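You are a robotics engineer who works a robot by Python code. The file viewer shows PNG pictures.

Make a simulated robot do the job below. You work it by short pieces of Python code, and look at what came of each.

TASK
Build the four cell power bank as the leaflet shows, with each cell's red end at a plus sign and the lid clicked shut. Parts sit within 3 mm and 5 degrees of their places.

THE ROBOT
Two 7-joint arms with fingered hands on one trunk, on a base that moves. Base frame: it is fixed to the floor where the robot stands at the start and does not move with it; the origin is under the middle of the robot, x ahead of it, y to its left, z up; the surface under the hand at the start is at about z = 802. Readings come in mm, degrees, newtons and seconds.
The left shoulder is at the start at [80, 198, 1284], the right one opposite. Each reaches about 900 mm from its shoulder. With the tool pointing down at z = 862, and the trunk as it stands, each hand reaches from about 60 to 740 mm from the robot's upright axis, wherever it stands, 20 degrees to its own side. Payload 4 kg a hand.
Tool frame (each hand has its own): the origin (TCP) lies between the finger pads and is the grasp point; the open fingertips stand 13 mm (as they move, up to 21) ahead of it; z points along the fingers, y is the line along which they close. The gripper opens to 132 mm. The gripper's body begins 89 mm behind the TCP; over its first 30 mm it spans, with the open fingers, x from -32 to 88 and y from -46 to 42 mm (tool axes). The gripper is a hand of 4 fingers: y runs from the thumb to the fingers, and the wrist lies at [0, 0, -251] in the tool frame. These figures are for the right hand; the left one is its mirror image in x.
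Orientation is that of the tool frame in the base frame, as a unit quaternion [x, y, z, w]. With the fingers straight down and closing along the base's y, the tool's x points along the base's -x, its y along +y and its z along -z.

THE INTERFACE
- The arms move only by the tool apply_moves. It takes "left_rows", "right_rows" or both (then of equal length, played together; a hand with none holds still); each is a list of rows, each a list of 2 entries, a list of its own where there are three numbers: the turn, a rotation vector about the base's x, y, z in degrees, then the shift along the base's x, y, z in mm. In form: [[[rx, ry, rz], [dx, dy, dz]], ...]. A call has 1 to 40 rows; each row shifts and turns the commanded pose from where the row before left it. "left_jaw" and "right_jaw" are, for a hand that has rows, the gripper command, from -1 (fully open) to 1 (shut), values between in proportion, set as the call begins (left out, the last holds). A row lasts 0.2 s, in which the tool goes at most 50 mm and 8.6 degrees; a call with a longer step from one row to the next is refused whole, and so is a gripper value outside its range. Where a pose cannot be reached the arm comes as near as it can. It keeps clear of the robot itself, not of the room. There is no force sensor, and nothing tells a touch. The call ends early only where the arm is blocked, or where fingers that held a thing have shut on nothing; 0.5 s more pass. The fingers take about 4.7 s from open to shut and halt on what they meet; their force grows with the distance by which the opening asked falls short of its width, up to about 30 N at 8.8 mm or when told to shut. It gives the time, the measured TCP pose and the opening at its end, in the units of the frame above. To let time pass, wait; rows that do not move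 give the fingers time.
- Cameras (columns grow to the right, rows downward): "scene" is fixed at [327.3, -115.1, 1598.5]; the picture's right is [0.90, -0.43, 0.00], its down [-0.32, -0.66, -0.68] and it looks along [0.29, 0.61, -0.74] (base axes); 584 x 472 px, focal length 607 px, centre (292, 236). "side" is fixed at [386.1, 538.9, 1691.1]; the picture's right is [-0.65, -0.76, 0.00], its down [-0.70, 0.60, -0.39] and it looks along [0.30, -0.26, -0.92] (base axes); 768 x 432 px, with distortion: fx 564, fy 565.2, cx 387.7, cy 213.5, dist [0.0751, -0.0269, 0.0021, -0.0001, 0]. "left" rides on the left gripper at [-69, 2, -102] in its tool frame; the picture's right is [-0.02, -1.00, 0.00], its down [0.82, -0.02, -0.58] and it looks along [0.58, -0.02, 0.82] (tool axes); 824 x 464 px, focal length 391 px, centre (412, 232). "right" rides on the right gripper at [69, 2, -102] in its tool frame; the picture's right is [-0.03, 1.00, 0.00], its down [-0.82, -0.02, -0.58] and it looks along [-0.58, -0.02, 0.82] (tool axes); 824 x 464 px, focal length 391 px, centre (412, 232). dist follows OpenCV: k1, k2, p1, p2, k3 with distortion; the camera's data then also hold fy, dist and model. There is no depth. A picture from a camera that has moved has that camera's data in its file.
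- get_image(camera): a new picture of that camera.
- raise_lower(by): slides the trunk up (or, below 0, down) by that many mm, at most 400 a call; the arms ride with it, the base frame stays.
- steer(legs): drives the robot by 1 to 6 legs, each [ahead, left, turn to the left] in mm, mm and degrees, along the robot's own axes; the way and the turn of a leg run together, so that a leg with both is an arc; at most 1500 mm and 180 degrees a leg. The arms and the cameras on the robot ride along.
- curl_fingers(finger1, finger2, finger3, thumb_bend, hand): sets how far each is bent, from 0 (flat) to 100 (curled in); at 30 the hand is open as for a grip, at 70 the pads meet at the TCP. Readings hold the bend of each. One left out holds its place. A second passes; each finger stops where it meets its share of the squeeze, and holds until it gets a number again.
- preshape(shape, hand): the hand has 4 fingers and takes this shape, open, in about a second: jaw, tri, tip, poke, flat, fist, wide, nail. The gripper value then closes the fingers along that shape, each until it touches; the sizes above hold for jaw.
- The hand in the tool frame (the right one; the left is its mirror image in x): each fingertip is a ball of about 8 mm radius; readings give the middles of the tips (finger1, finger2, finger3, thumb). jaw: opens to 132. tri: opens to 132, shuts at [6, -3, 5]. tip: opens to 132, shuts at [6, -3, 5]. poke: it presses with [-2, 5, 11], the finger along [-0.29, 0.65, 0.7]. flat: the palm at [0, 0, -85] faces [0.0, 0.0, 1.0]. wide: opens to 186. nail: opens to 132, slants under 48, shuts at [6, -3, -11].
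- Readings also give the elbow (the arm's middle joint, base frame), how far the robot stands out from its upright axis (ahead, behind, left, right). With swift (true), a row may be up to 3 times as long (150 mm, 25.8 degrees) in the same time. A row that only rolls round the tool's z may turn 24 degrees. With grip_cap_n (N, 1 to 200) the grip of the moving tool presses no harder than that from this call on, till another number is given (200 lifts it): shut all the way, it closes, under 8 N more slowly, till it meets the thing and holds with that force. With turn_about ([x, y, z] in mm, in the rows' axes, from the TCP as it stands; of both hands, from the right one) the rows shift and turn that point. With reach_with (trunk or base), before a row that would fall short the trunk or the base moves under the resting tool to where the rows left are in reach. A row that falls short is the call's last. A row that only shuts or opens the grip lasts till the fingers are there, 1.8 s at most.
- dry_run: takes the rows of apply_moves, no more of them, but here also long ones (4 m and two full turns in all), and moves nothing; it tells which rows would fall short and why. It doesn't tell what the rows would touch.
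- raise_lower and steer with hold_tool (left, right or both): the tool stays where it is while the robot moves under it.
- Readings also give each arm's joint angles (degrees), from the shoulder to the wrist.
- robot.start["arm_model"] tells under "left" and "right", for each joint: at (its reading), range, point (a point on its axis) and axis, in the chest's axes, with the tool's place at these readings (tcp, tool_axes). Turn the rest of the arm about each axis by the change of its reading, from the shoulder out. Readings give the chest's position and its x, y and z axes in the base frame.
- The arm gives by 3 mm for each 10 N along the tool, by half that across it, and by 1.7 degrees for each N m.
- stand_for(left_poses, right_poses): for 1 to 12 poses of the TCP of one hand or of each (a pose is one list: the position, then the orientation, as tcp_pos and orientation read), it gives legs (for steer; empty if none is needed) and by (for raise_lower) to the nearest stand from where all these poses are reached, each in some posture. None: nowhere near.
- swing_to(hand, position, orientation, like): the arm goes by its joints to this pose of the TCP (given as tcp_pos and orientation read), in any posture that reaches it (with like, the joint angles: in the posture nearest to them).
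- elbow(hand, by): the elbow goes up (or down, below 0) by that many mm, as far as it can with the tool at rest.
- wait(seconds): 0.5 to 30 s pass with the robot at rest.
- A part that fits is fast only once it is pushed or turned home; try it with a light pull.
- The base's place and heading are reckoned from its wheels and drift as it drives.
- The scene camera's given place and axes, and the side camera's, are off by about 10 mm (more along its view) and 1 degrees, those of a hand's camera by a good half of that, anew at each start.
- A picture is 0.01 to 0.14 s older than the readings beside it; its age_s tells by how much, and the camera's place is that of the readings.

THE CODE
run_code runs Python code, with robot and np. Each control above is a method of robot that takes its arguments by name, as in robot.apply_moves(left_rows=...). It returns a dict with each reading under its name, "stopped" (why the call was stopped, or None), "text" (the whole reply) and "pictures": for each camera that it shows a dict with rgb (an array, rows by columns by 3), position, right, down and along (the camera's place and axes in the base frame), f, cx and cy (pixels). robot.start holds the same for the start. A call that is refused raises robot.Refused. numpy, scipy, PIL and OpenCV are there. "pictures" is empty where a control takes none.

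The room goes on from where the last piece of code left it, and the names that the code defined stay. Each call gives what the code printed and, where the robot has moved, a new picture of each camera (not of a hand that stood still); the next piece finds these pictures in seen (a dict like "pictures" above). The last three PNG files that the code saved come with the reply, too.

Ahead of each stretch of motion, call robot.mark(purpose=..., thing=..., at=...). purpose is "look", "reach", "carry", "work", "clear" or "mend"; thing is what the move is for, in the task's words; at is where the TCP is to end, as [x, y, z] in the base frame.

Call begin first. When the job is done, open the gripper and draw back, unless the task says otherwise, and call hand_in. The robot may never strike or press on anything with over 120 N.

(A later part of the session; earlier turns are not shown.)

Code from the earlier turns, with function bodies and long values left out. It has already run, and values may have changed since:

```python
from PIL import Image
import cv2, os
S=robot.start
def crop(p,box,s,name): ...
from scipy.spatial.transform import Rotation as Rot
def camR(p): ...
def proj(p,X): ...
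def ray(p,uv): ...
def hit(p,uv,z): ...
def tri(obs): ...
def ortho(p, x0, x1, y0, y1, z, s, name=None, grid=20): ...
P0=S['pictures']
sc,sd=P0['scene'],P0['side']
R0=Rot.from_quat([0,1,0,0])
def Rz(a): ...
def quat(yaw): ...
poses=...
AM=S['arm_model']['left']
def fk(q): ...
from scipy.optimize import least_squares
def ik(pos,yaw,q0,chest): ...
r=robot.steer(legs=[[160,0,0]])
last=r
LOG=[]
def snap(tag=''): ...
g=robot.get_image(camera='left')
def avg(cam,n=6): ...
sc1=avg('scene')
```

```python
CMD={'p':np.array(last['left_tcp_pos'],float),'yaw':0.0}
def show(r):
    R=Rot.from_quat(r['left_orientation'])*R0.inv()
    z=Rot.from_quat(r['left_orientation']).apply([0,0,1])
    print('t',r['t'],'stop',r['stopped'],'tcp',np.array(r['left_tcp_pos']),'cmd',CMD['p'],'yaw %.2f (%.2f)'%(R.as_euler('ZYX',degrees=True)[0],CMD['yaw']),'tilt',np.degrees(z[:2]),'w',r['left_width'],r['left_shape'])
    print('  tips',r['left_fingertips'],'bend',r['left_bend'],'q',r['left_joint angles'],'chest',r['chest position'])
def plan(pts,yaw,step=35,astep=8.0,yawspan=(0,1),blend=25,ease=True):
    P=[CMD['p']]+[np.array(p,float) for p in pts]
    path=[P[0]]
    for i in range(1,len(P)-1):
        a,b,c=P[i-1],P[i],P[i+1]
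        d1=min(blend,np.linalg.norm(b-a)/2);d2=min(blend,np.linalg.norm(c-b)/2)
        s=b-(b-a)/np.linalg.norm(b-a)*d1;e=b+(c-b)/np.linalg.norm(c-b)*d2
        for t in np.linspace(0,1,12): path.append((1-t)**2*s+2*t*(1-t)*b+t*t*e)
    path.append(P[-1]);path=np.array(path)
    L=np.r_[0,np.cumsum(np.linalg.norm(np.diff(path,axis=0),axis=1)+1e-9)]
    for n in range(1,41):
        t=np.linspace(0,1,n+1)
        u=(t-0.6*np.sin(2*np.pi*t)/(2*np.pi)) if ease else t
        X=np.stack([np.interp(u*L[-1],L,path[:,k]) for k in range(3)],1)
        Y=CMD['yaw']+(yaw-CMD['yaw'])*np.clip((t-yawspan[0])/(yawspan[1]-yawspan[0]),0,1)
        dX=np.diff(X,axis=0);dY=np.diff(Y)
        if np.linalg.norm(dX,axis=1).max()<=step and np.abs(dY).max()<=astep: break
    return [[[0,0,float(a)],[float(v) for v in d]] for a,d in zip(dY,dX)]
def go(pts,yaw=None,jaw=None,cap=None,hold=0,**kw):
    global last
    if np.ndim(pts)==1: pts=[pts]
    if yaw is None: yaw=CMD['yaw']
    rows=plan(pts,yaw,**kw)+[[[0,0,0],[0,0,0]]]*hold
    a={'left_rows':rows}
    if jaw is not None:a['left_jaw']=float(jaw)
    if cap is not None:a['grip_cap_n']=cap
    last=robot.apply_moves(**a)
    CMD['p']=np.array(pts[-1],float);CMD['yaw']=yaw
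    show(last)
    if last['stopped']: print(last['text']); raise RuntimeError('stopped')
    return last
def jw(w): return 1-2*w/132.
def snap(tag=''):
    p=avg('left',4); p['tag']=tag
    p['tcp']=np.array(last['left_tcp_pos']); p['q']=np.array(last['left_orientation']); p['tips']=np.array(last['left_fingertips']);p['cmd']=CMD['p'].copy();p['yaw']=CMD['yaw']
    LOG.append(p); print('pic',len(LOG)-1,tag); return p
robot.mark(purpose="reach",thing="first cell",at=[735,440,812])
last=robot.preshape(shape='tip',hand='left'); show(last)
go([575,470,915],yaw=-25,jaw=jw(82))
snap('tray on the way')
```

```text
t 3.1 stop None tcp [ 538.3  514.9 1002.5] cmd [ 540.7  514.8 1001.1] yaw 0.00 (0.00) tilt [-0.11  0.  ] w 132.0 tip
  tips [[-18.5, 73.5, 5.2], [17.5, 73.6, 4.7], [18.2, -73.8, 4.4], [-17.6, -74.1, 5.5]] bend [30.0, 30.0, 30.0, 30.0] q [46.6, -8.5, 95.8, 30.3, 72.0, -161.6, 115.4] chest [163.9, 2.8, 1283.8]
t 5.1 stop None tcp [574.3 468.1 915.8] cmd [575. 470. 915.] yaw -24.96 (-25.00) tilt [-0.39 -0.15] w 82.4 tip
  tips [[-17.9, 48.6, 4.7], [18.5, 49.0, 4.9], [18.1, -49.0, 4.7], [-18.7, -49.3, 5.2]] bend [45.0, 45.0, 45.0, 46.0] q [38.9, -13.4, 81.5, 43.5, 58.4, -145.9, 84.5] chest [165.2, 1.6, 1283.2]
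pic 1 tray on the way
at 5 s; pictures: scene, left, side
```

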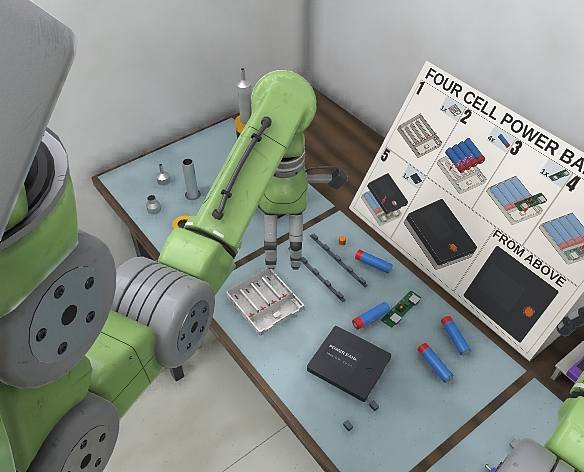

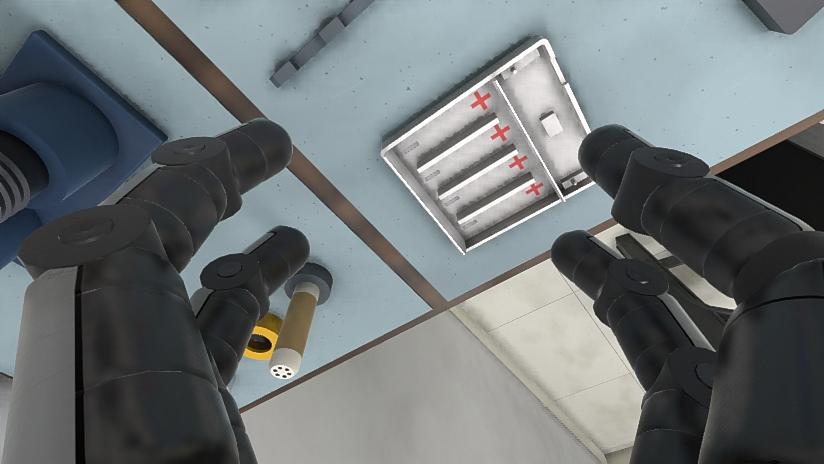

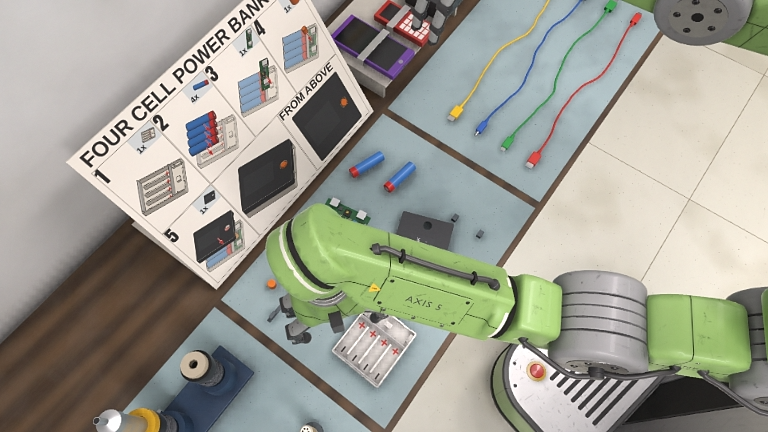

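```python
go([635,452,903],yaw=-80)
snap('rails')
go([725,445,885],yaw=-148)
snap('above cell A')
Image.fromarray(LOG[2]['rgb']).save('a.png')
crop(LOG[1],(370,25,610,265),5,'b.png')
```

```text
t 7.1 stop None tcp [633.5 452.1 906.3] cmd [635. 452. 903.] yaw -79.77 (-80.00) tilt [0. 0.] w 82.4 tip
  tips [[-17.9, 48.6, 4.7], [18.5, 49.0, 4.9], [18.1, -49.0, 4.7], [-18.7, -49.3, 5.2]] bend [45.0, 45.0, 45.0, 46.0] q [32.7, 0.5, 64.1, 48.6, 60.7, -148.6, 38.0] chest [165.1, 2.3, 1280.0]
pic 2 rails
t 9.5 stop None tcp [722.6 445.1 888.5] cmd [725. 445. 885.] yaw -148.06 (-148.00) tilt [0. 0.] w 82.4 tip
  tips [[-17.9, 48.6, 4.7], [18.5, 49.0, 4.9], [18.1, -49.0, 4.7], [-18.7, -49.3, 5.2]] bend [45.0, 45.0, 45.0, 46.0] q [26.9, 25.9, 33.6, 49.5, 53.8, -139.8, -31.2] chest [165.4, 2.4, 1280.1]
pic 3 above cell A
at 9 s; pictures: scene, left, side, a.png, b.png
```

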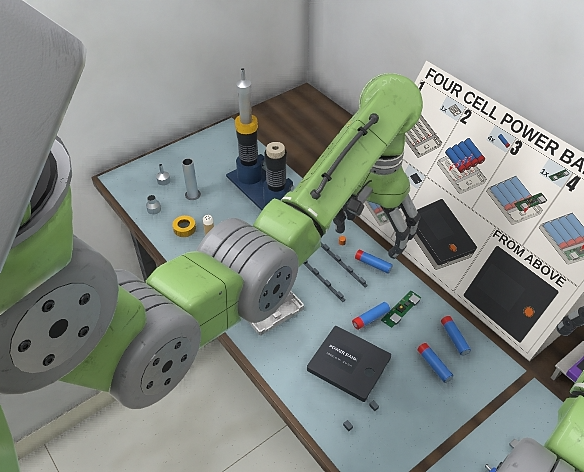

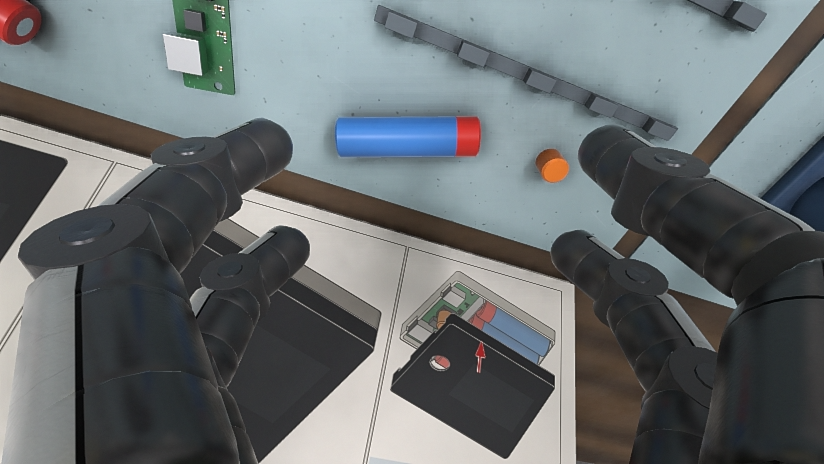

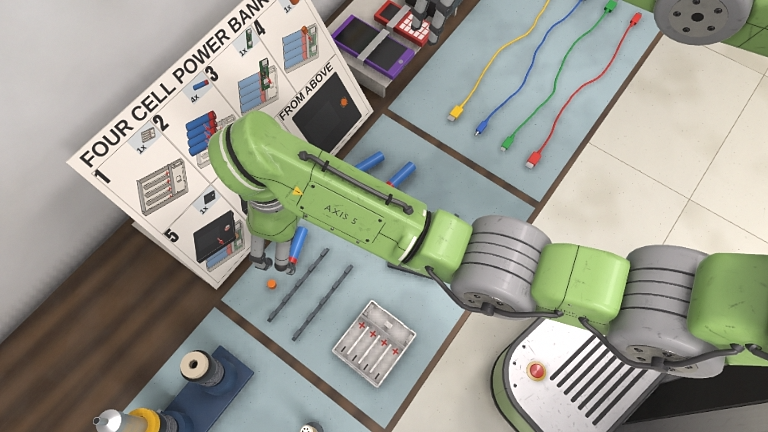

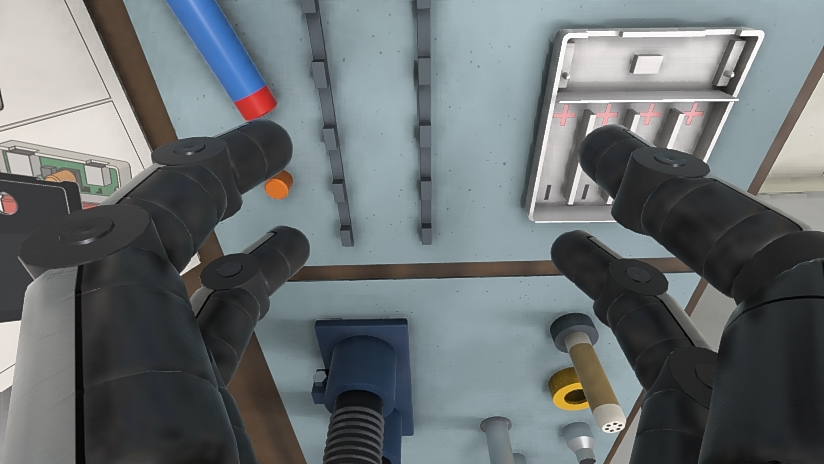

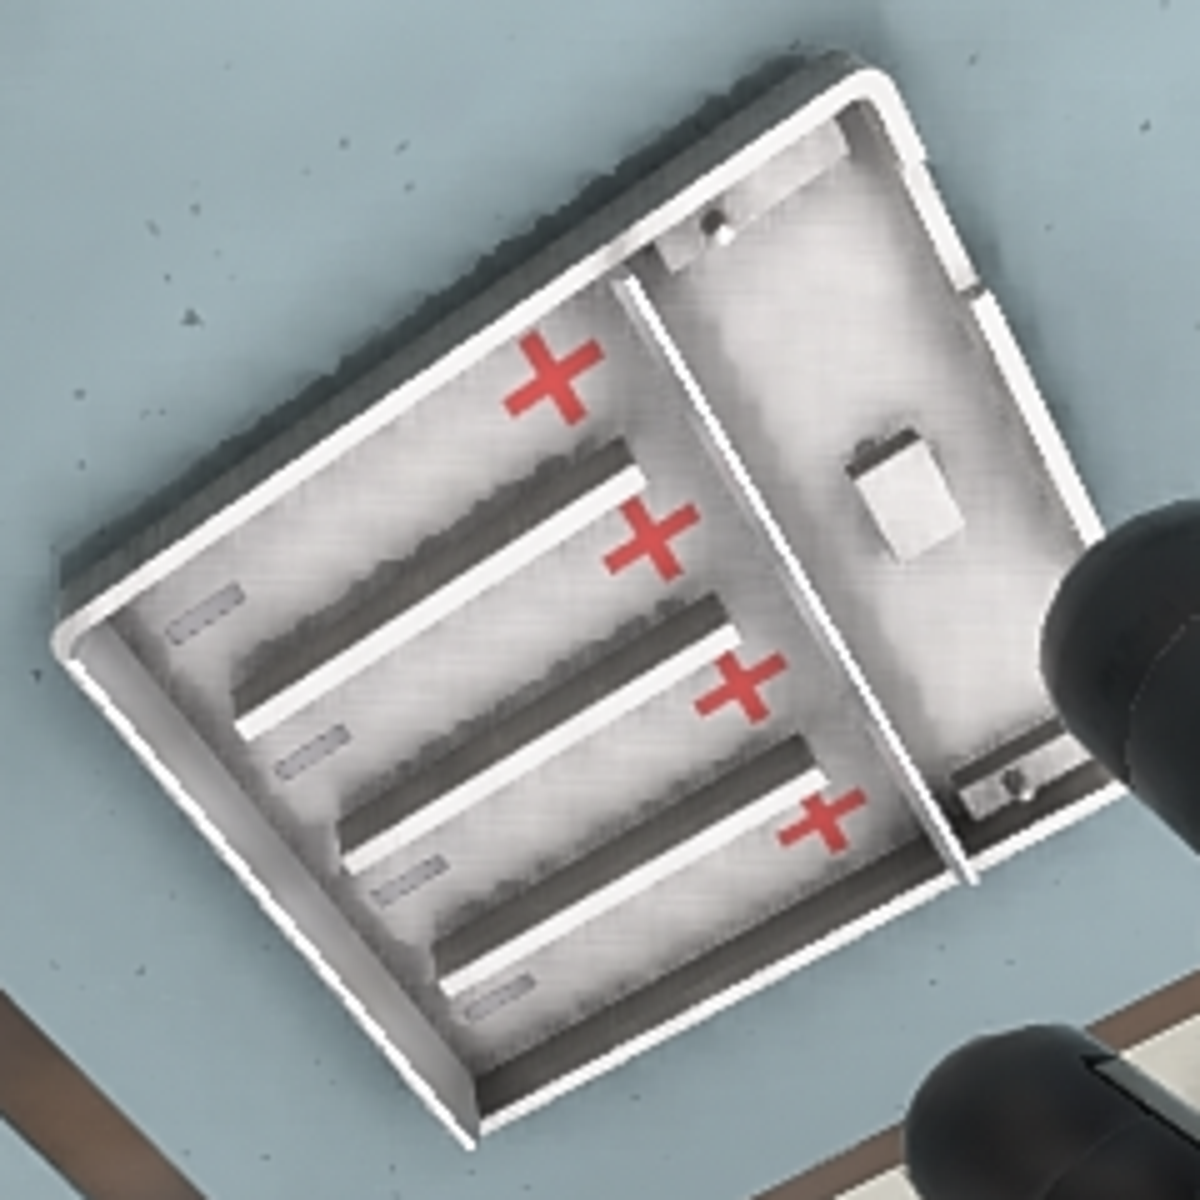

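```python
for p in LOG:
    Rt=Rot.from_quat(p['q']).as_matrix()
    print(p['tag'],p['position'],Rt.T@(p['position']-p['tcp']),(camR(p)@Rt).round(4).tolist())
p=P0['left'];Rt=Rot.from_quat(S['left_orientation']).as_matrix();print(Rt.T@(p['position']-S['left_tcp_pos']),(camR(p)@Rt).round(4).tolist())
print(seen['left']['position'], robot.get_image(camera='left')['pictures']['left']['position'])
ims=[ortho(LOG[i],470,790,330,620,802,2,grid=20) for i in range(4)]
Image.fromarray(np.vstack([np.hstack(ims[:2]),np.hstack(ims[2:])])).save('a.png')
crop(LOG[2],(515,15,775,235),5,'b.png')
```

```text
after drive [ 609.6  516.2 1103.5] [ -68.49    1.4  -102.67] [[-0.0268, -0.9996, -0.0005], [0.8162, -0.0217, -0.5773], [0.5771, -0.0158, 0.8165]]
tray on the way [ 637.5  441.  1017. ] [ -68.23    1.57 -101.55] [[-0.0258, -0.9997, 0.001], [0.8156, -0.0217, -0.5782], [0.578, -0.0141, 0.8159]]
rails [ 645.9  382.6 1006.4] [ -70.6    -0.14 -100.1 ] [[-0.0234, -0.9997, 0.0005], [0.8171, -0.0194, -0.5761], [0.576, -0.0131, 0.8173]]
above cell A [664.4 405.1 988.6] [ -70.55    3.16 -100.1 ] [[-0.0247, -0.9997, -0.0004], [0.8153, -0.0199, -0.5786], [0.5783, -0.0146, 0.8156]]
[ -68.59    3.04 -102.39] [[-0.0269, -0.9996, -0.0018], [0.8161, -0.0209, -0.5776], [0.5774, -0.017, 0.8164]]
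[664.4 405.1 988.6] [664.4 405.1 988.6]
at 9 s; pictures: a.png, b.png
```

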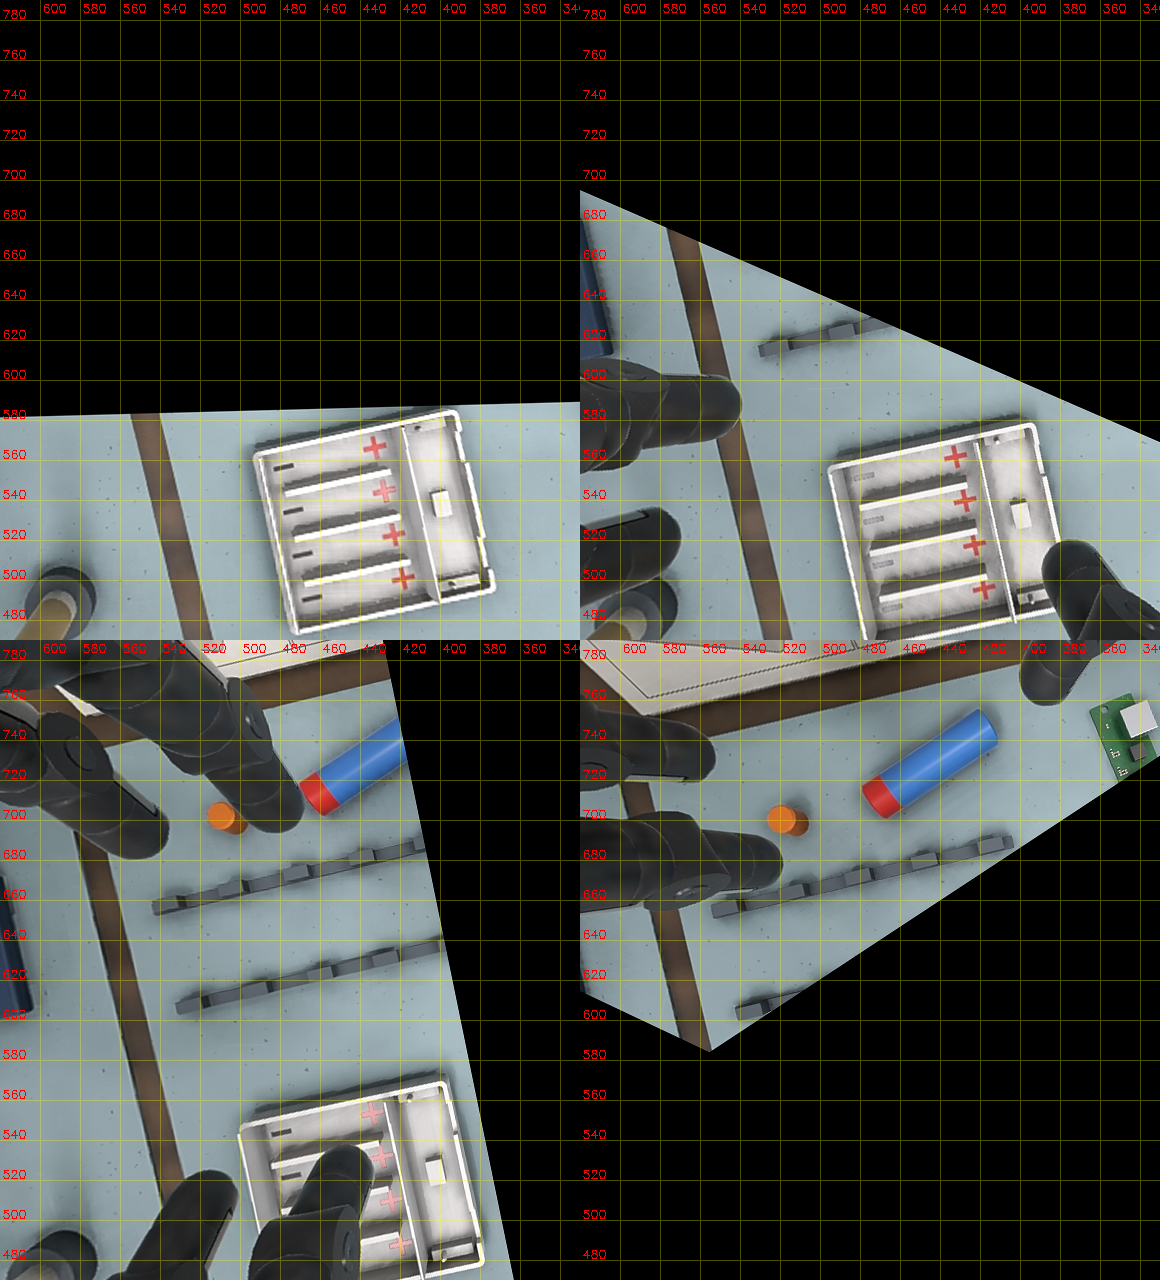

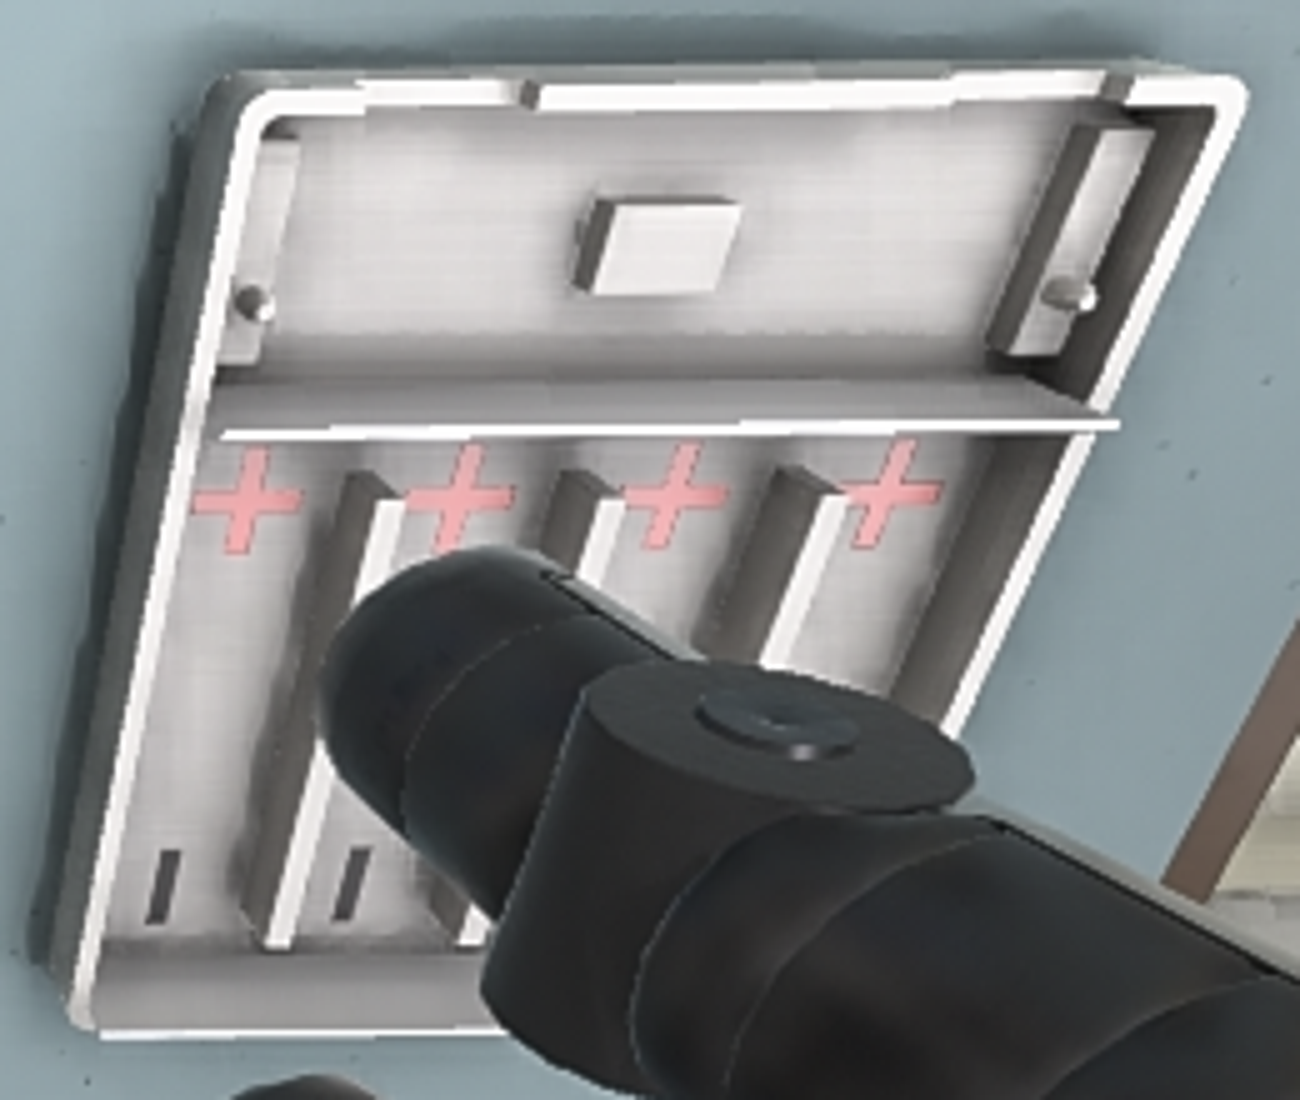

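```python
from scipy import ndimage as ndi
from scipy.spatial import cKDTree
M0R=Rot.from_matrix(np.mean([camR(p)@Rot.from_quat(p['q']).as_matrix() for p in LOG],0)).as_matrix()
M0t=np.array([-69,2,-102.])
def toolcam(m=np.zeros(6)):
    R=M0R@Rot.from_rotvec(np.radians(m[3:6])).as_matrix().T
    return dict(position=M0t+m[:3],right=R[0],down=R[1],along=R[2],f=391.3,cx=412.,cy=232.)
def sphere_outline(c,C,r,n=90):
    d=np.array(C)-c['position'];L=np.linalg.norm(d);d/=L
    u=np.cross(d,c['down']);u/=np.linalg.norm(u);v=np.cross(d,u);a=np.linspace(0,2*np.pi,n)
    s=r/L
    return proj(c,c['position']+100*(np.sqrt(1-s*s)*d+s*(np.outer(np.cos(a),u)+np.outer(np.sin(a),v))))
def draw(p,box,s,name,lines=(),pts=(),col=(0,255,0),gamma=1):
    rgb=np.asarray(p['rgb']); rgb=(255*(rgb/255.)**gamma).astype(np.uint8)
    im=np.array(Image.fromarray(rgb).crop(box).resize((int((box[2]-box[0])*s),int((box[3]-box[1])*s)),Image.BICUBIC))
    for l in lines:
        q=(((np.array(l)-box[:2])*s-0.5)*16).round().astype(np.int32); cv2.polylines(im,[q],False,col,1,cv2.LINE_AA,4)
    for q in pts:
        q=((np.array(q)-box[:2])*s).round().astype(int); cv2.circle(im,tuple(int(v) for v in q),5,(255,0,255),1)
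    if name: Image.fromarray(im).save(name)
    return im
def speckles(p,th=5):
    rgb=np.asarray(p['rgb']).astype(np.uint8); g=rgb.astype(float).mean(2)
    bg=cv2.medianBlur(rgb,9).astype(float); b=bg.mean(2)
    mat=(bg[...,2]-bg[...,0]>12)&(bg[...,1]-bg[...,0]>10)&(bg[...,2]-bg[...,1]<22)&(b>105)
    mat=ndi.binary_erosion(mat,iterations=5)
    d=ndi.gaussian_filter(b-g,0.7)
    pk=(d==ndi.maximum_filter(d,5))&(d>th)&mat
    out=[]
    for y,x in zip(*np.nonzero(pk)):
        w=np.clip(d[y-2:y+3,x-2:x+3]-0.3*d[y,x],0,None)
        yy,xx=np.mgrid[-2:3,-2:3]; out.append([x+.5+(w*xx).sum()/w.sum(),y+.5+(w*yy).sum()/w.sum()])
    return np.array(out).reshape(-1,2)
for p in LOG: p['sp']=speckles(p); print(len(p['sp']))
c=toolcam()
draw(LOG[2],(0,0,824,464),1.7,'a.png',[sphere_outline(c,t,8) for t in LOG[2]['tips']],LOG[2]['sp'],gamma=.6)
draw(LOG[3],(140,100,340,330),5,'b.png',[sphere_outline(c,t,8) for t in LOG[2]['tips']],gamma=.5)
draw(LOG[3],(530,100,730,330),5,'c.png',[sphere_outline(c,t,8) for t in LOG[2]['tips']],gamma=.5)
```

```text
155
165
134
103
at 9 s; pictures: a.png, b.png, c.png
```

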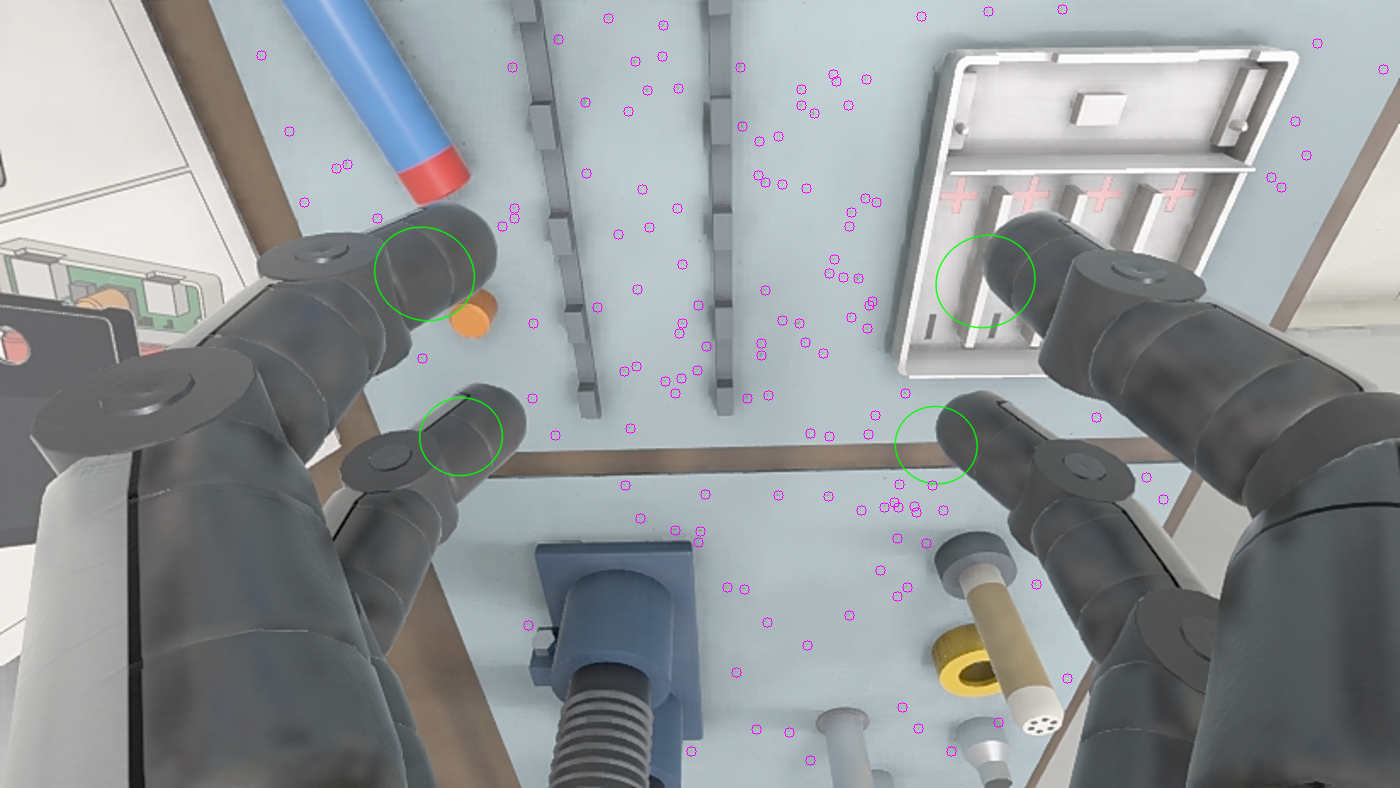

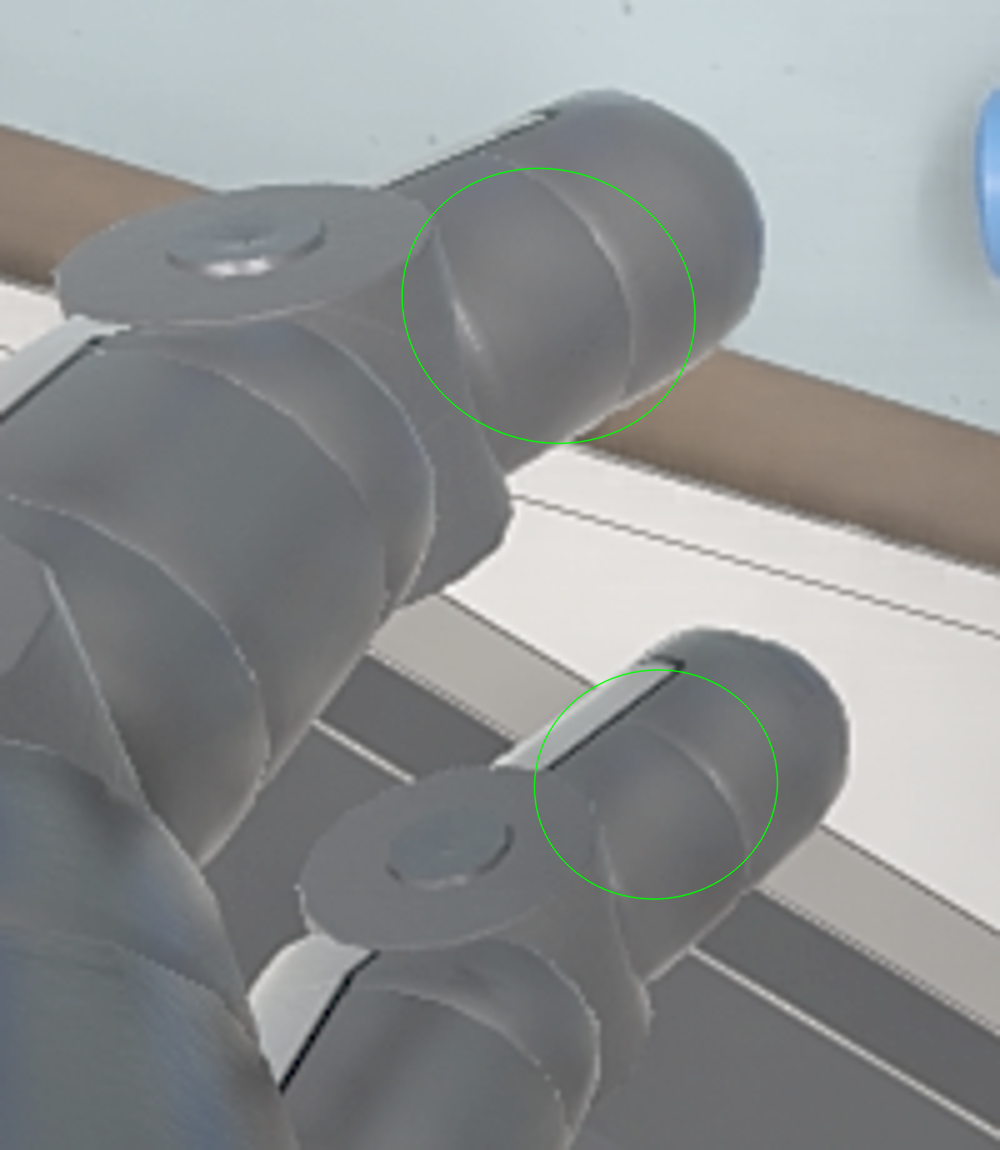

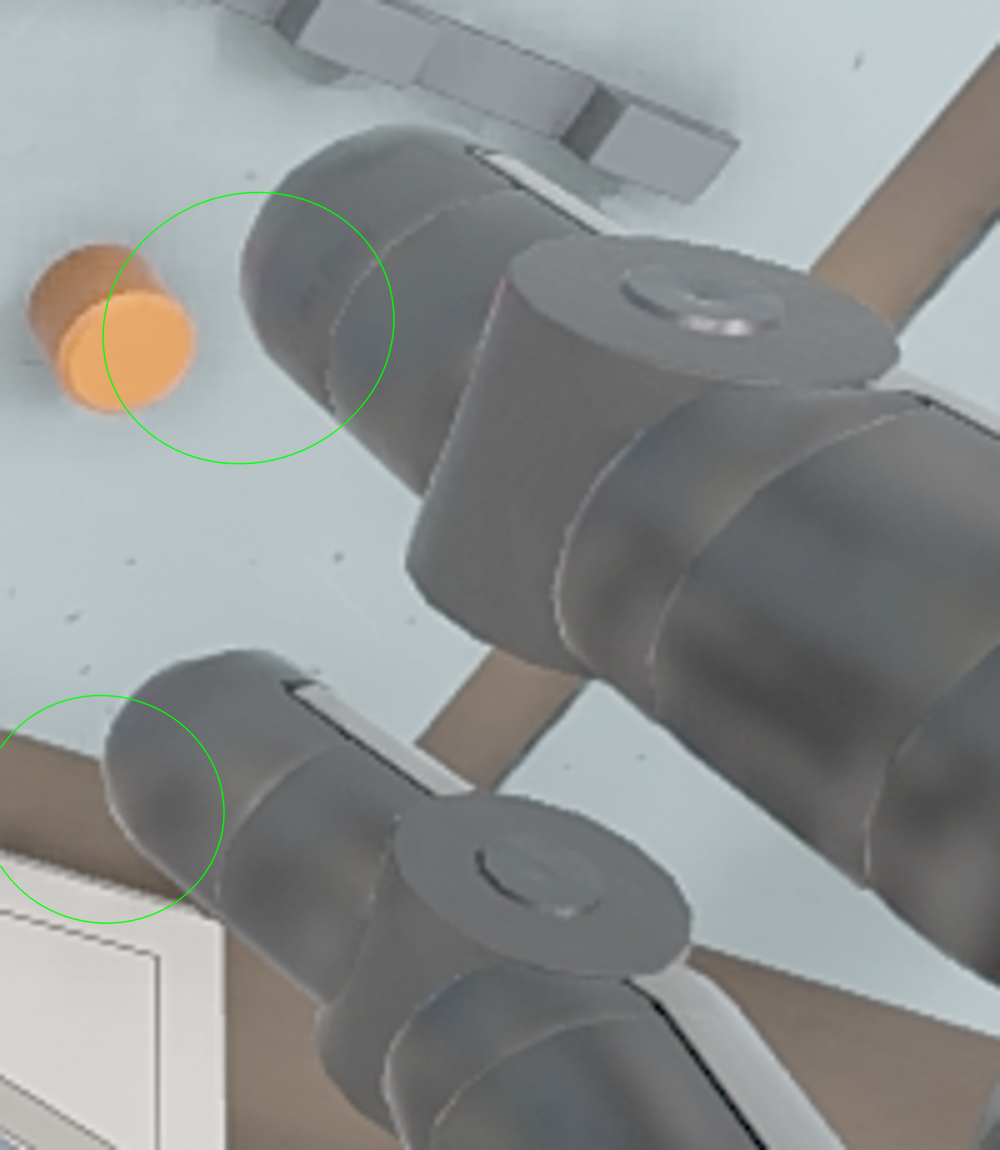

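```python
def tip_edge(p,cen,a0,a1,rmin=12,rmax=45):
    g=np.asarray(p['rgb']).astype(float).mean(2);out=[]
    for a in np.radians(np.linspace(a0,a1,25)):
        rr=np.arange(rmin,rmax,0.1);x=cen[0]+rr*np.cos(a);y=cen[1]-rr*np.sin(a)
        v=ndi.map_coordinates(g,[y-.5,x-.5],order=1)
        i=np.argmax(v>100)
        if v[i]>100 and i>20 and i+20<len(v) and v[i+15]>125:
            mid=(v[i-15]+v[i+15])/2; j=i-15+np.argmax(v[i-15:i+15]>mid); out.append([x[j],y[j]])
    return np.array(out)
E=[]
for p in (LOG[1],LOG[2],LOG[3]):
    for C,cen,a in [((-18,49,5),(264,146),(-45,100)),((18,49,5),(287,249),(-35,105)),((18,-49,5),(574,253),(75,215)),((-18,-49,5),(607,152),(80,220))]:
        e=tip_edge(p,cen,*a)
        if len(e)>5:E.append((np.array(C,float),e))
for p in (LOG[0],P0['left']):
    for C,cen,a in [((-18,74,5),(175,145),(-35,100)),((18,74,5),(212,249),(-25,100)),((18,-74,5),(647,255),(80,205)),((-18,-74,5),(695,154),(80,210))]:
        e=tip_edge(p,cen,*a)
        if len(e)>5:E.append((np.array(C,float),e))
def rays(p,uv):
    uv=np.atleast_2d(uv);d=np.c_[(uv[:,0]-p['cx'])/p['f'],(uv[:,1]-p['cy'])/p['f'],np.ones(len(uv))]@camR(p)
    return d/np.linalg.norm(d,axis=1)[:,None]
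def hits(p,uv,z):
    d=rays(p,uv);return p['position']+d*((z-p['position'][2])/d[:,2])[:,None]
def tipres(m,r=8):
    c=toolcam(m);return np.concatenate([np.linalg.norm(np.cross(rays(c,e),C-c['position']),axis=1)-r for C,e in E])
o=least_squares(lambda m:np.r_[tipres(m[:6],m[6])/0.5,m[:3]/6,m[3:6]/.6],np.r_[np.zeros(6),8],loss='soft_l1')
print('tips only',o.x,np.std(tipres(o.x[:6],o.x[6])));m=o.x[:6]
def worldcam(pos,R,m):
    c=toolcam(m);Rc=camR(c)@R.T
    return dict(position=pos+R@c['position'],right=Rc[0],down=Rc[1],along=Rc[2],f=391.3,cx=412.,cy=232.)
def readpose(p):
    R1=Rot.from_quat(p['q']).as_matrix();R2=camR(p).T@M0R
    R=Rot.from_matrix((R1+R2)/2).as_matrix()
    return (p['tcp']+p['position']-R@M0t)/2,R
def match2d(A,B,rad=8,tol=0.9):
    D=(B[None]-A[:,None]).reshape(-1,2);D=D[np.linalg.norm(D,axis=1)<rad]
    if len(D)<3:return []
    n=cKDTree(D).query_ball_point(D,tol,return_length=True);s=D[np.argmax(n)]
    A2=A+s;T=cKDTree(B)
    for it in range(4):
        d,j=T.query(A2);ok=d<tol*(1.3 if it<2 else .8)
        if ok.sum()<5:return []
        Mx,_=cv2.estimateAffinePartial2D(A[ok],B[j[ok]],ransacReprojThreshold=tol*.7)
        A2=A@Mx[:,:2].T+Mx[:,2]
    d,j=T.query(A2);ok=d<tol*.8
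    return list(zip(np.nonzero(ok)[0],j[ok])),s,np.hypot(Mx[0,0],Mx[0,1])
G=[hits(worldcam(*readpose(p),m),p['sp'],802)[:,:2] for p in LOG]
for i in range(4):
    for j in range(i+1,4):
        r=match2d(G[i],G[j])
        if r: print(i,j,len(r[0]),r[1],r[2])
```

```text
tips only [ 6.83  5.43  2.59 -0.12 -0.67  0.57  8.05] 0.5812519686508781
0 1 55 [-0.15 -1.16] 0.9968508210026856
0 2 20 [-0.9  -2.94] 0.9781861442677948
1 2 51 [-0.83 -0.87] 0.9906499239721375
1 3 21 [-0.97  1.47] 1.0018177392679615
2 3 28 [0.46 1.53] 1.0104188493555781
at 9 s; pictures: none, as the robot has not moved
```

```python
from scipy.sparse import lil_matrix
ZT=802.
def bundle(idx=None,verbose=True,tipw=3.0):
    global m,ZT,MAP
    if idx is None: idx=list(range(len(LOG)))
    Ps=[LOG[i] for i in idx];n=len(Ps)
    for p in Ps:
        if 'sp' not in p:p['sp']=speckles(p)
    RP=[readpose(p) for p in Ps]
    G=[hits(p['cam'] if 'cam' in p else worldcam(*rp,m),p['sp'],ZT)[:,:2] for p,rp in zip(Ps,RP)]
    par={}
    def find(a):
        while par.setdefault(a,a)!=a:a=par[a]
        return a
    for i in range(n):
        for j in range(i+1,n):
            if len(G[i])<5 or len(G[j])<5: continue
            r=match2d(G[i],G[j],rad=5)
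            if r and len(r[0])>=9:
                for a,b in r[0]:par[find((i,a))]=find((j,b))
    tr={}
    for a in list(par):tr.setdefault(find(a),[]).append(a)
    tr=[t for t in tr.values() if len(set(i for i,_ in t))==len(t)]
    X0=np.array([np.mean([G[i][a] for i,a in t],0) for t in tr])
    ob=[(i,k,*Ps[i]['sp'][a]) for k,t in enumerate(tr) for i,a in t];ob=np.array(sorted(ob))
    oi=ob[:,0].astype(int);ok=ob[:,1].astype(int)
    def poses(x):
        d=x[7:7+6*n].reshape(n,6)
        return [(RP[i][0]+d[i,:3],Rot.from_rotvec(np.radians(d[i,3:])).as_matrix()@RP[i][1]) for i in range(n)]
    def f(x):
        X=x[7+6*n:].reshape(-1,2);X=np.c_[X,np.full(len(X),x[6])];res=[]
        for i,(t,R) in enumerate(poses(x)):
            s=oi==i;res.append((proj(worldcam(t,R,x[:6]),X[ok[s]])-ob[s,2:]).ravel()/0.25)
        r=np.concatenate(res);r=np.sign(r)*np.sqrt(np.log1p(r*r/2)*2)
        return np.r_[r,(x[7:7+6*n].reshape(n,6)/[.8,.8,.8,.12,.12,.12]).ravel(),x[:3]/6,x[3:6]/.6,tipres(x[:6])/tipw]
    x0=np.r_[m,ZT,np.concatenate([p.get('d',np.zeros(6)) for p in Ps]),X0.ravel()]
    N=len(f(x0));Sp=lil_matrix((N,len(x0)),dtype=int);Sp[:,:7]=1
    for r,(i,k) in enumerate(zip(oi,ok)):
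        Sp[2*r:2*r+2,7+6*i:13+6*i]=1;Sp[2*r:2*r+2,7+6*n+2*k:9+6*n+2*k]=1
    for r in range(6*n):Sp[2*len(ob)+r,7+r]=1
    from scipy.optimize._numdiff import approx_derivative,group_columns
    Sp=Sp.tocsr();gr=group_columns(Sp);x=x0.copy();lam=1e-4
    for it in range(40):
        r=f(x);J=approx_derivative(f,x,method='2-point',abs_step=1e-5,sparsity=(Sp,gr));H=(J.T@J).toarray()
        for k in range(8):
            dx=-np.linalg.solve(H+lam*np.eye(len(x)),J.T@r)
            if (f(x+dx)**2).sum()<(r**2).sum():x=x+dx;lam/=5;break
            lam=max(lam*20,1e-2)
        if np.abs(dx[:7+6*n]).max()<2e-3:break
    sd_=np.sqrt(np.diag(np.linalg.inv(H+1e-6*np.eye(len(x)))))
    m=x[:6];ZT=x[6];MAP=x[7+6*n:].reshape(-1,2)
    for i,(p,(t,R)) in enumerate(zip(Ps,poses(x))):
        p['d']=x[7+6*i:13+6*i];p['pose']=(t,R);p['cam']=worldcam(t,R,m);p['cam']['rgb']=p['rgb']
        if verbose:print(idx[i],p['tag'],(oi==i).sum(),'d',p['d'],'tcp',t,'-cmd',t-p.get('cmd',t),'rot',Rot.from_matrix(R@(Rz(p.get('yaw',0))*R0).as_matrix().T).as_rotvec(degrees=True))
    print('m',m,'+-',sd_[:6],'ZT',ZT,sd_[6],'med px',np.median(np.abs(f(x)[:2*len(ob)]))*.25,'tip',np.std(tipres(m)))
bundle(verbose=False);bundle()
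c=toolcam(m)
draw(LOG[3],(200,100,680,300),3,'b.png',[sphere_outline(c,t,8) for t in [(-18,49,5),(18,49,5),(18,-49,5),(-18,-49,5)]],gamma=.5)
```

```text
m [ 5.11  5.42  2.87 -0.14  0.05  0.41] +- [0.36 0.33 0.44 0.08 0.09 0.19] ZT 802.1297631340698 1.4803401333390893 med px 0.03236631659051298 tip 0.6027764467007966
0 after drive 75 d [ 0.11 -0.08 -0.14 -0.02  0.    0.04] tcp [ 540.57  514.37 1001.3 ] -cmd [0. 0. 0.] rot [-0.04  0.22  0.09]
1 tray on the way 111 d [-0.06  0.4   0.26  0.01 -0.04  0.05] tcp [573.78 468.49 915.85] -cmd [-1.22 -1.51  0.85] rot [-0.1   0.36  0.11]
2 rails 93 d [ 0.54 -0.23  0.65  0.04  0.03 -0.07] tcp [633.18 450.86 905.97] -cmd [-1.82 -1.14  2.97] rot [-0.    0.02  0.11]
3 above cell A 41 d [-0.59 -0.08 -0.77 -0.03 -0.01 -0.01] tcp [721.68 444.14 886.8 ] -cmd [-3.32 -0.86  1.8 ] rot [-0.   -0.03 -0.08]
m [ 5.1   5.48  2.87 -0.12  0.06  0.4 ] +- [0.35 0.32 0.44 0.07 0.08 0.19] ZT 802.2578255657194 1.4674000522249657 med px 0.03345844673583305 tip 0.6031937844632363
at 9 s; pictures: b.png
```

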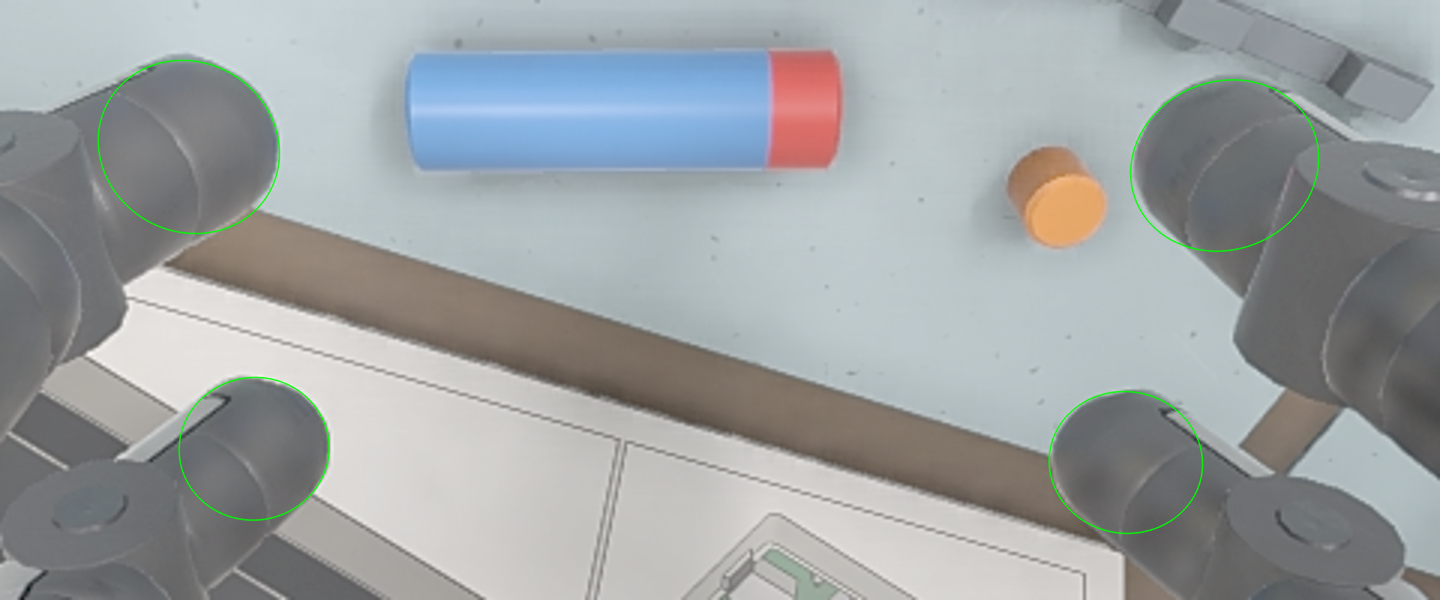

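```python
BX={0:(430,0,6),1:(370,25,5),2:(515,15,5)}
F={'plus1':{0:(603,199),1:(554,377),2:(247,502)},'plus2':{0:(606,400),1:(651,538),2:(459,499)},'plus3':{0:(608,585),1:(741,684),2:(673,497)},'plus4':{0:(610,753),1:(822,818),2:(886,494)},
'xfar':{0:(741,106),1:(628,279),2:(222,435)},'xnear':{0:(728,842),1:(974,882),2:(1119,425)},'efar':{0:(103,240),1:(73,657),2:(101,1035)},'enear':{0:(187,938),1:(473,1147)},
'pinfar':{1:(720,234),2:(260,308)},'pinnear':{1:(1023,792),2:(1085,297)},
'ped1':{0:(791,412),1:(855,480),2:(589,295)},'ped2':{0:(864,402),1:(920,441),2:(611,204)},'ped3':{0:(858,510),1:(964,525),2:(741,202)},'ped4':{0:(788,520),1:(900,561),2:(715,292)},
'wfar':{0:(980,55),1:(868,99),2:(268,116)},'wnear':{0:(928,790),2:(1215,105)},'d1p':{0:(650,315),1:(641,472),2:(392,500)},'d1m':{0:(197,402),1:(241,732),2:(277,949)},'d3p':{0:(651,691),1:(823,776),2:(835,495)},
'ledgenear':{1:(961,790),2:(1006,356)}}
F={k:{i:(BX[i][0]+u/BX[i][2],BX[i][1]+v/BX[i][2]) for i,(u,v) in o.items()} for k,o in F.items()}
def trayfit(verbose=True):
    global TO,TYAW,TR,FX
    FX={k:tri([(LOG[i]['cam'],uv) for i,uv in o.items()]) for k,o in F.items()}
    d=FX['plus1'][0]-FX['plus4'][0]+FX['xfar'][0]-FX['xnear'][0];TYAW=np.degrees(np.arctan2(d[1],d[0]));TR=Rz(TYAW).as_matrix()
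    TO=(FX['xfar'][0]+FX['xnear'][0])/2;TO[2]=ZT
    print('tray',TO,TYAW)
    if verbose:
        for k,(X,e) in FX.items():print(k,TR.T@(X-TO),np.abs(e).max().round(2))
trayfit()
c3=LOG[3]['cam']
for uv in [(200+405/3,100+110/3),(200+843/3,100+108/3),(400,100+52/3),(400,100+169/3)]:print(hit(c3,uv,ZT+9.2))
print('button',tri([(c3,(530+127/5,100+351/5)),(LOG[2]['cam'],(277,187.5))]))
```

```text
tray [531.77 423.14 802.26] 11.872685659211784
plus1 [32.78 11.16  2.08] 0.19
plus2 [10.86 11.17  2.07] 0.16
plus3 [-11.2   11.17   2.07] 0.19
plus4 [-33.13  11.19   2.05] 0.2
xfar [41.79  0.02 15.92] 0.23
xnear [-41.79  -0.02  16.44] 0.94
efar [41.76 68.19 15.98] 0.45
enear [-42.56  68.6   15.04] 0.1
pinfar [37.65 -9.59  8.12] 0.2
pinnear [-39.56  -9.78   8.66] 0.37
ped1 [ 5.89 -9.73  5.78] 0.82
ped2 [  5.77 -17.68   5.61] 1.03
ped3 [ -6.62 -17.74   4.91] 0.26
ped4 [-6.49 -9.85  5.  ] 0.65
wfar [ 41.15 -26.52  10.22] 0.46
wnear [-41.95 -26.42  10.75] 0.54
d1p [21.63  8.25 10.53] 0.19
d1m [22.03 59.68 11.58] 0.1
d3p [-22.26   8.29  10.66] 0.38
ledgenear [-35.93  -3.98   7.03] 0.15
[749.29 411.23 811.46]
[711.96 468.09 811.46]
[725.01 431.81 811.46]
[741.17 441.88 811.46]
button (array([705.51, 508.32, 812.96]), [array([-0.79, -0.52]), array([-0.02,  0.81])])
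at 9 s; pictures: none, as the robot has not moved
```

```python
def cellmask(rgb,s=4):
    a=cv2.resize(np.asarray(rgb).astype(np.float32),None,fx=s,fy=s,interpolation=cv2.INTER_LINEAR)
    R,G,B=a[...,0],a[...,1],a[...,2]
    return ((B-G>36)&(B-R>55))|((R-G>45)&(R-B>35)&(G-B<22))
def cellcontour(cam,Xc,s=4):
    M=ndi.binary_fill_holes(cv2.morphologyEx(cellmask(cam['rgb'],s).astype(np.uint8),cv2.MORPH_CLOSE,np.ones((13,13),np.uint8)))
    lab,n=ndi.label(M);uv=(proj(cam,Xc)*s).astype(int);l=lab[uv[1],uv[0]];assert l>0
    cs,_=cv2.findContours((lab==l).astype(np.uint8),cv2.RETR_EXTERNAL,cv2.CHAIN_APPROX_NONE)
    c=(max(cs,key=len)[:,0]+.5)/s
    return c[(c[:,1]>2)][::5]
def cylhull(cam,C,h,r=9.,L=65.,pitch=0):
    a=np.array([np.cos(np.radians(h))*np.cos(np.radians(pitch)),np.sin(np.radians(h))*np.cos(np.radians(pitch)),np.sin(np.radians(pitch))]);u=np.cross([0,0,1],a);u/=np.linalg.norm(u);v=np.cross(a,u)
    t=np.linspace(0,2*np.pi,120,endpoint=False);ring=np.outer(np.cos(t),u)+np.outer(np.sin(t),v)
    P=proj(cam,np.vstack([C+s*a*(L/2-k)+(r-0.6+k)*ring for s in(-1,1) for k in (0,0.6)]))
    from scipy.spatial import ConvexHull
    H=ConvexHull(P);return P[np.r_[H.vertices,H.vertices[0]]],H.equations
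def fitcell(cams,C0,h0,free=False,z=None,r=9.,L=65.):
    cs=[cellcontour(c,np.array(C0,float)) for c in cams]
    def un(x):
        rr,LL=(x[3],x[4]) if free else (r,L)
        return np.array([x[0],x[1],ZT+rr if z is None else z]),x[2],rr,LL
    def f(x):
        out=[]
        for c,e in zip(cams,cs):
            _,eq=cylhull(c,*un(x));out.append((e@eq[:,:2].T+eq[:,2]).max(1))
        return np.concatenate(out)
    o=least_squares(f,[C0[0],C0[1],h0]+([r,L] if free else []),loss='soft_l1',f_scale=.5)
    print('cell',o.x,'med res',np.median(np.abs(o.fun)).round(2));return un(o.x)
A=fitcell([LOG[3]['cam']],[730,440,811],123,free=True)
A2=fitcell([LOG[2]['cam'],LOG[3]['cam']],[726,445,811],123,free=True)
draw(LOG[3],(310,90,510,190),6,'a.png',[cylhull(LOG[3]['cam'],*A)[0]])
for uv in [(0,115),(100,146),(300,207),(450,252),(540,279)]:print(hit(LOG[3]['cam'],uv,ZT-2))
crop(LOG[3],(240,170,600,330),3,'b.png')
```

```text
cell [730.95 440.04 123.22   8.75  64.92] med res 0.09
cell [731.01 440.09 123.22   8.76  64.94] med res 0.2
[832.36 271.56 800.26]
[823.34 314.47 800.26]
[801.83 413.7  800.26]
[782.03 502.54 800.26]
[768.48 563.34 800.26]
at 9 s; pictures: a.png, b.png
```

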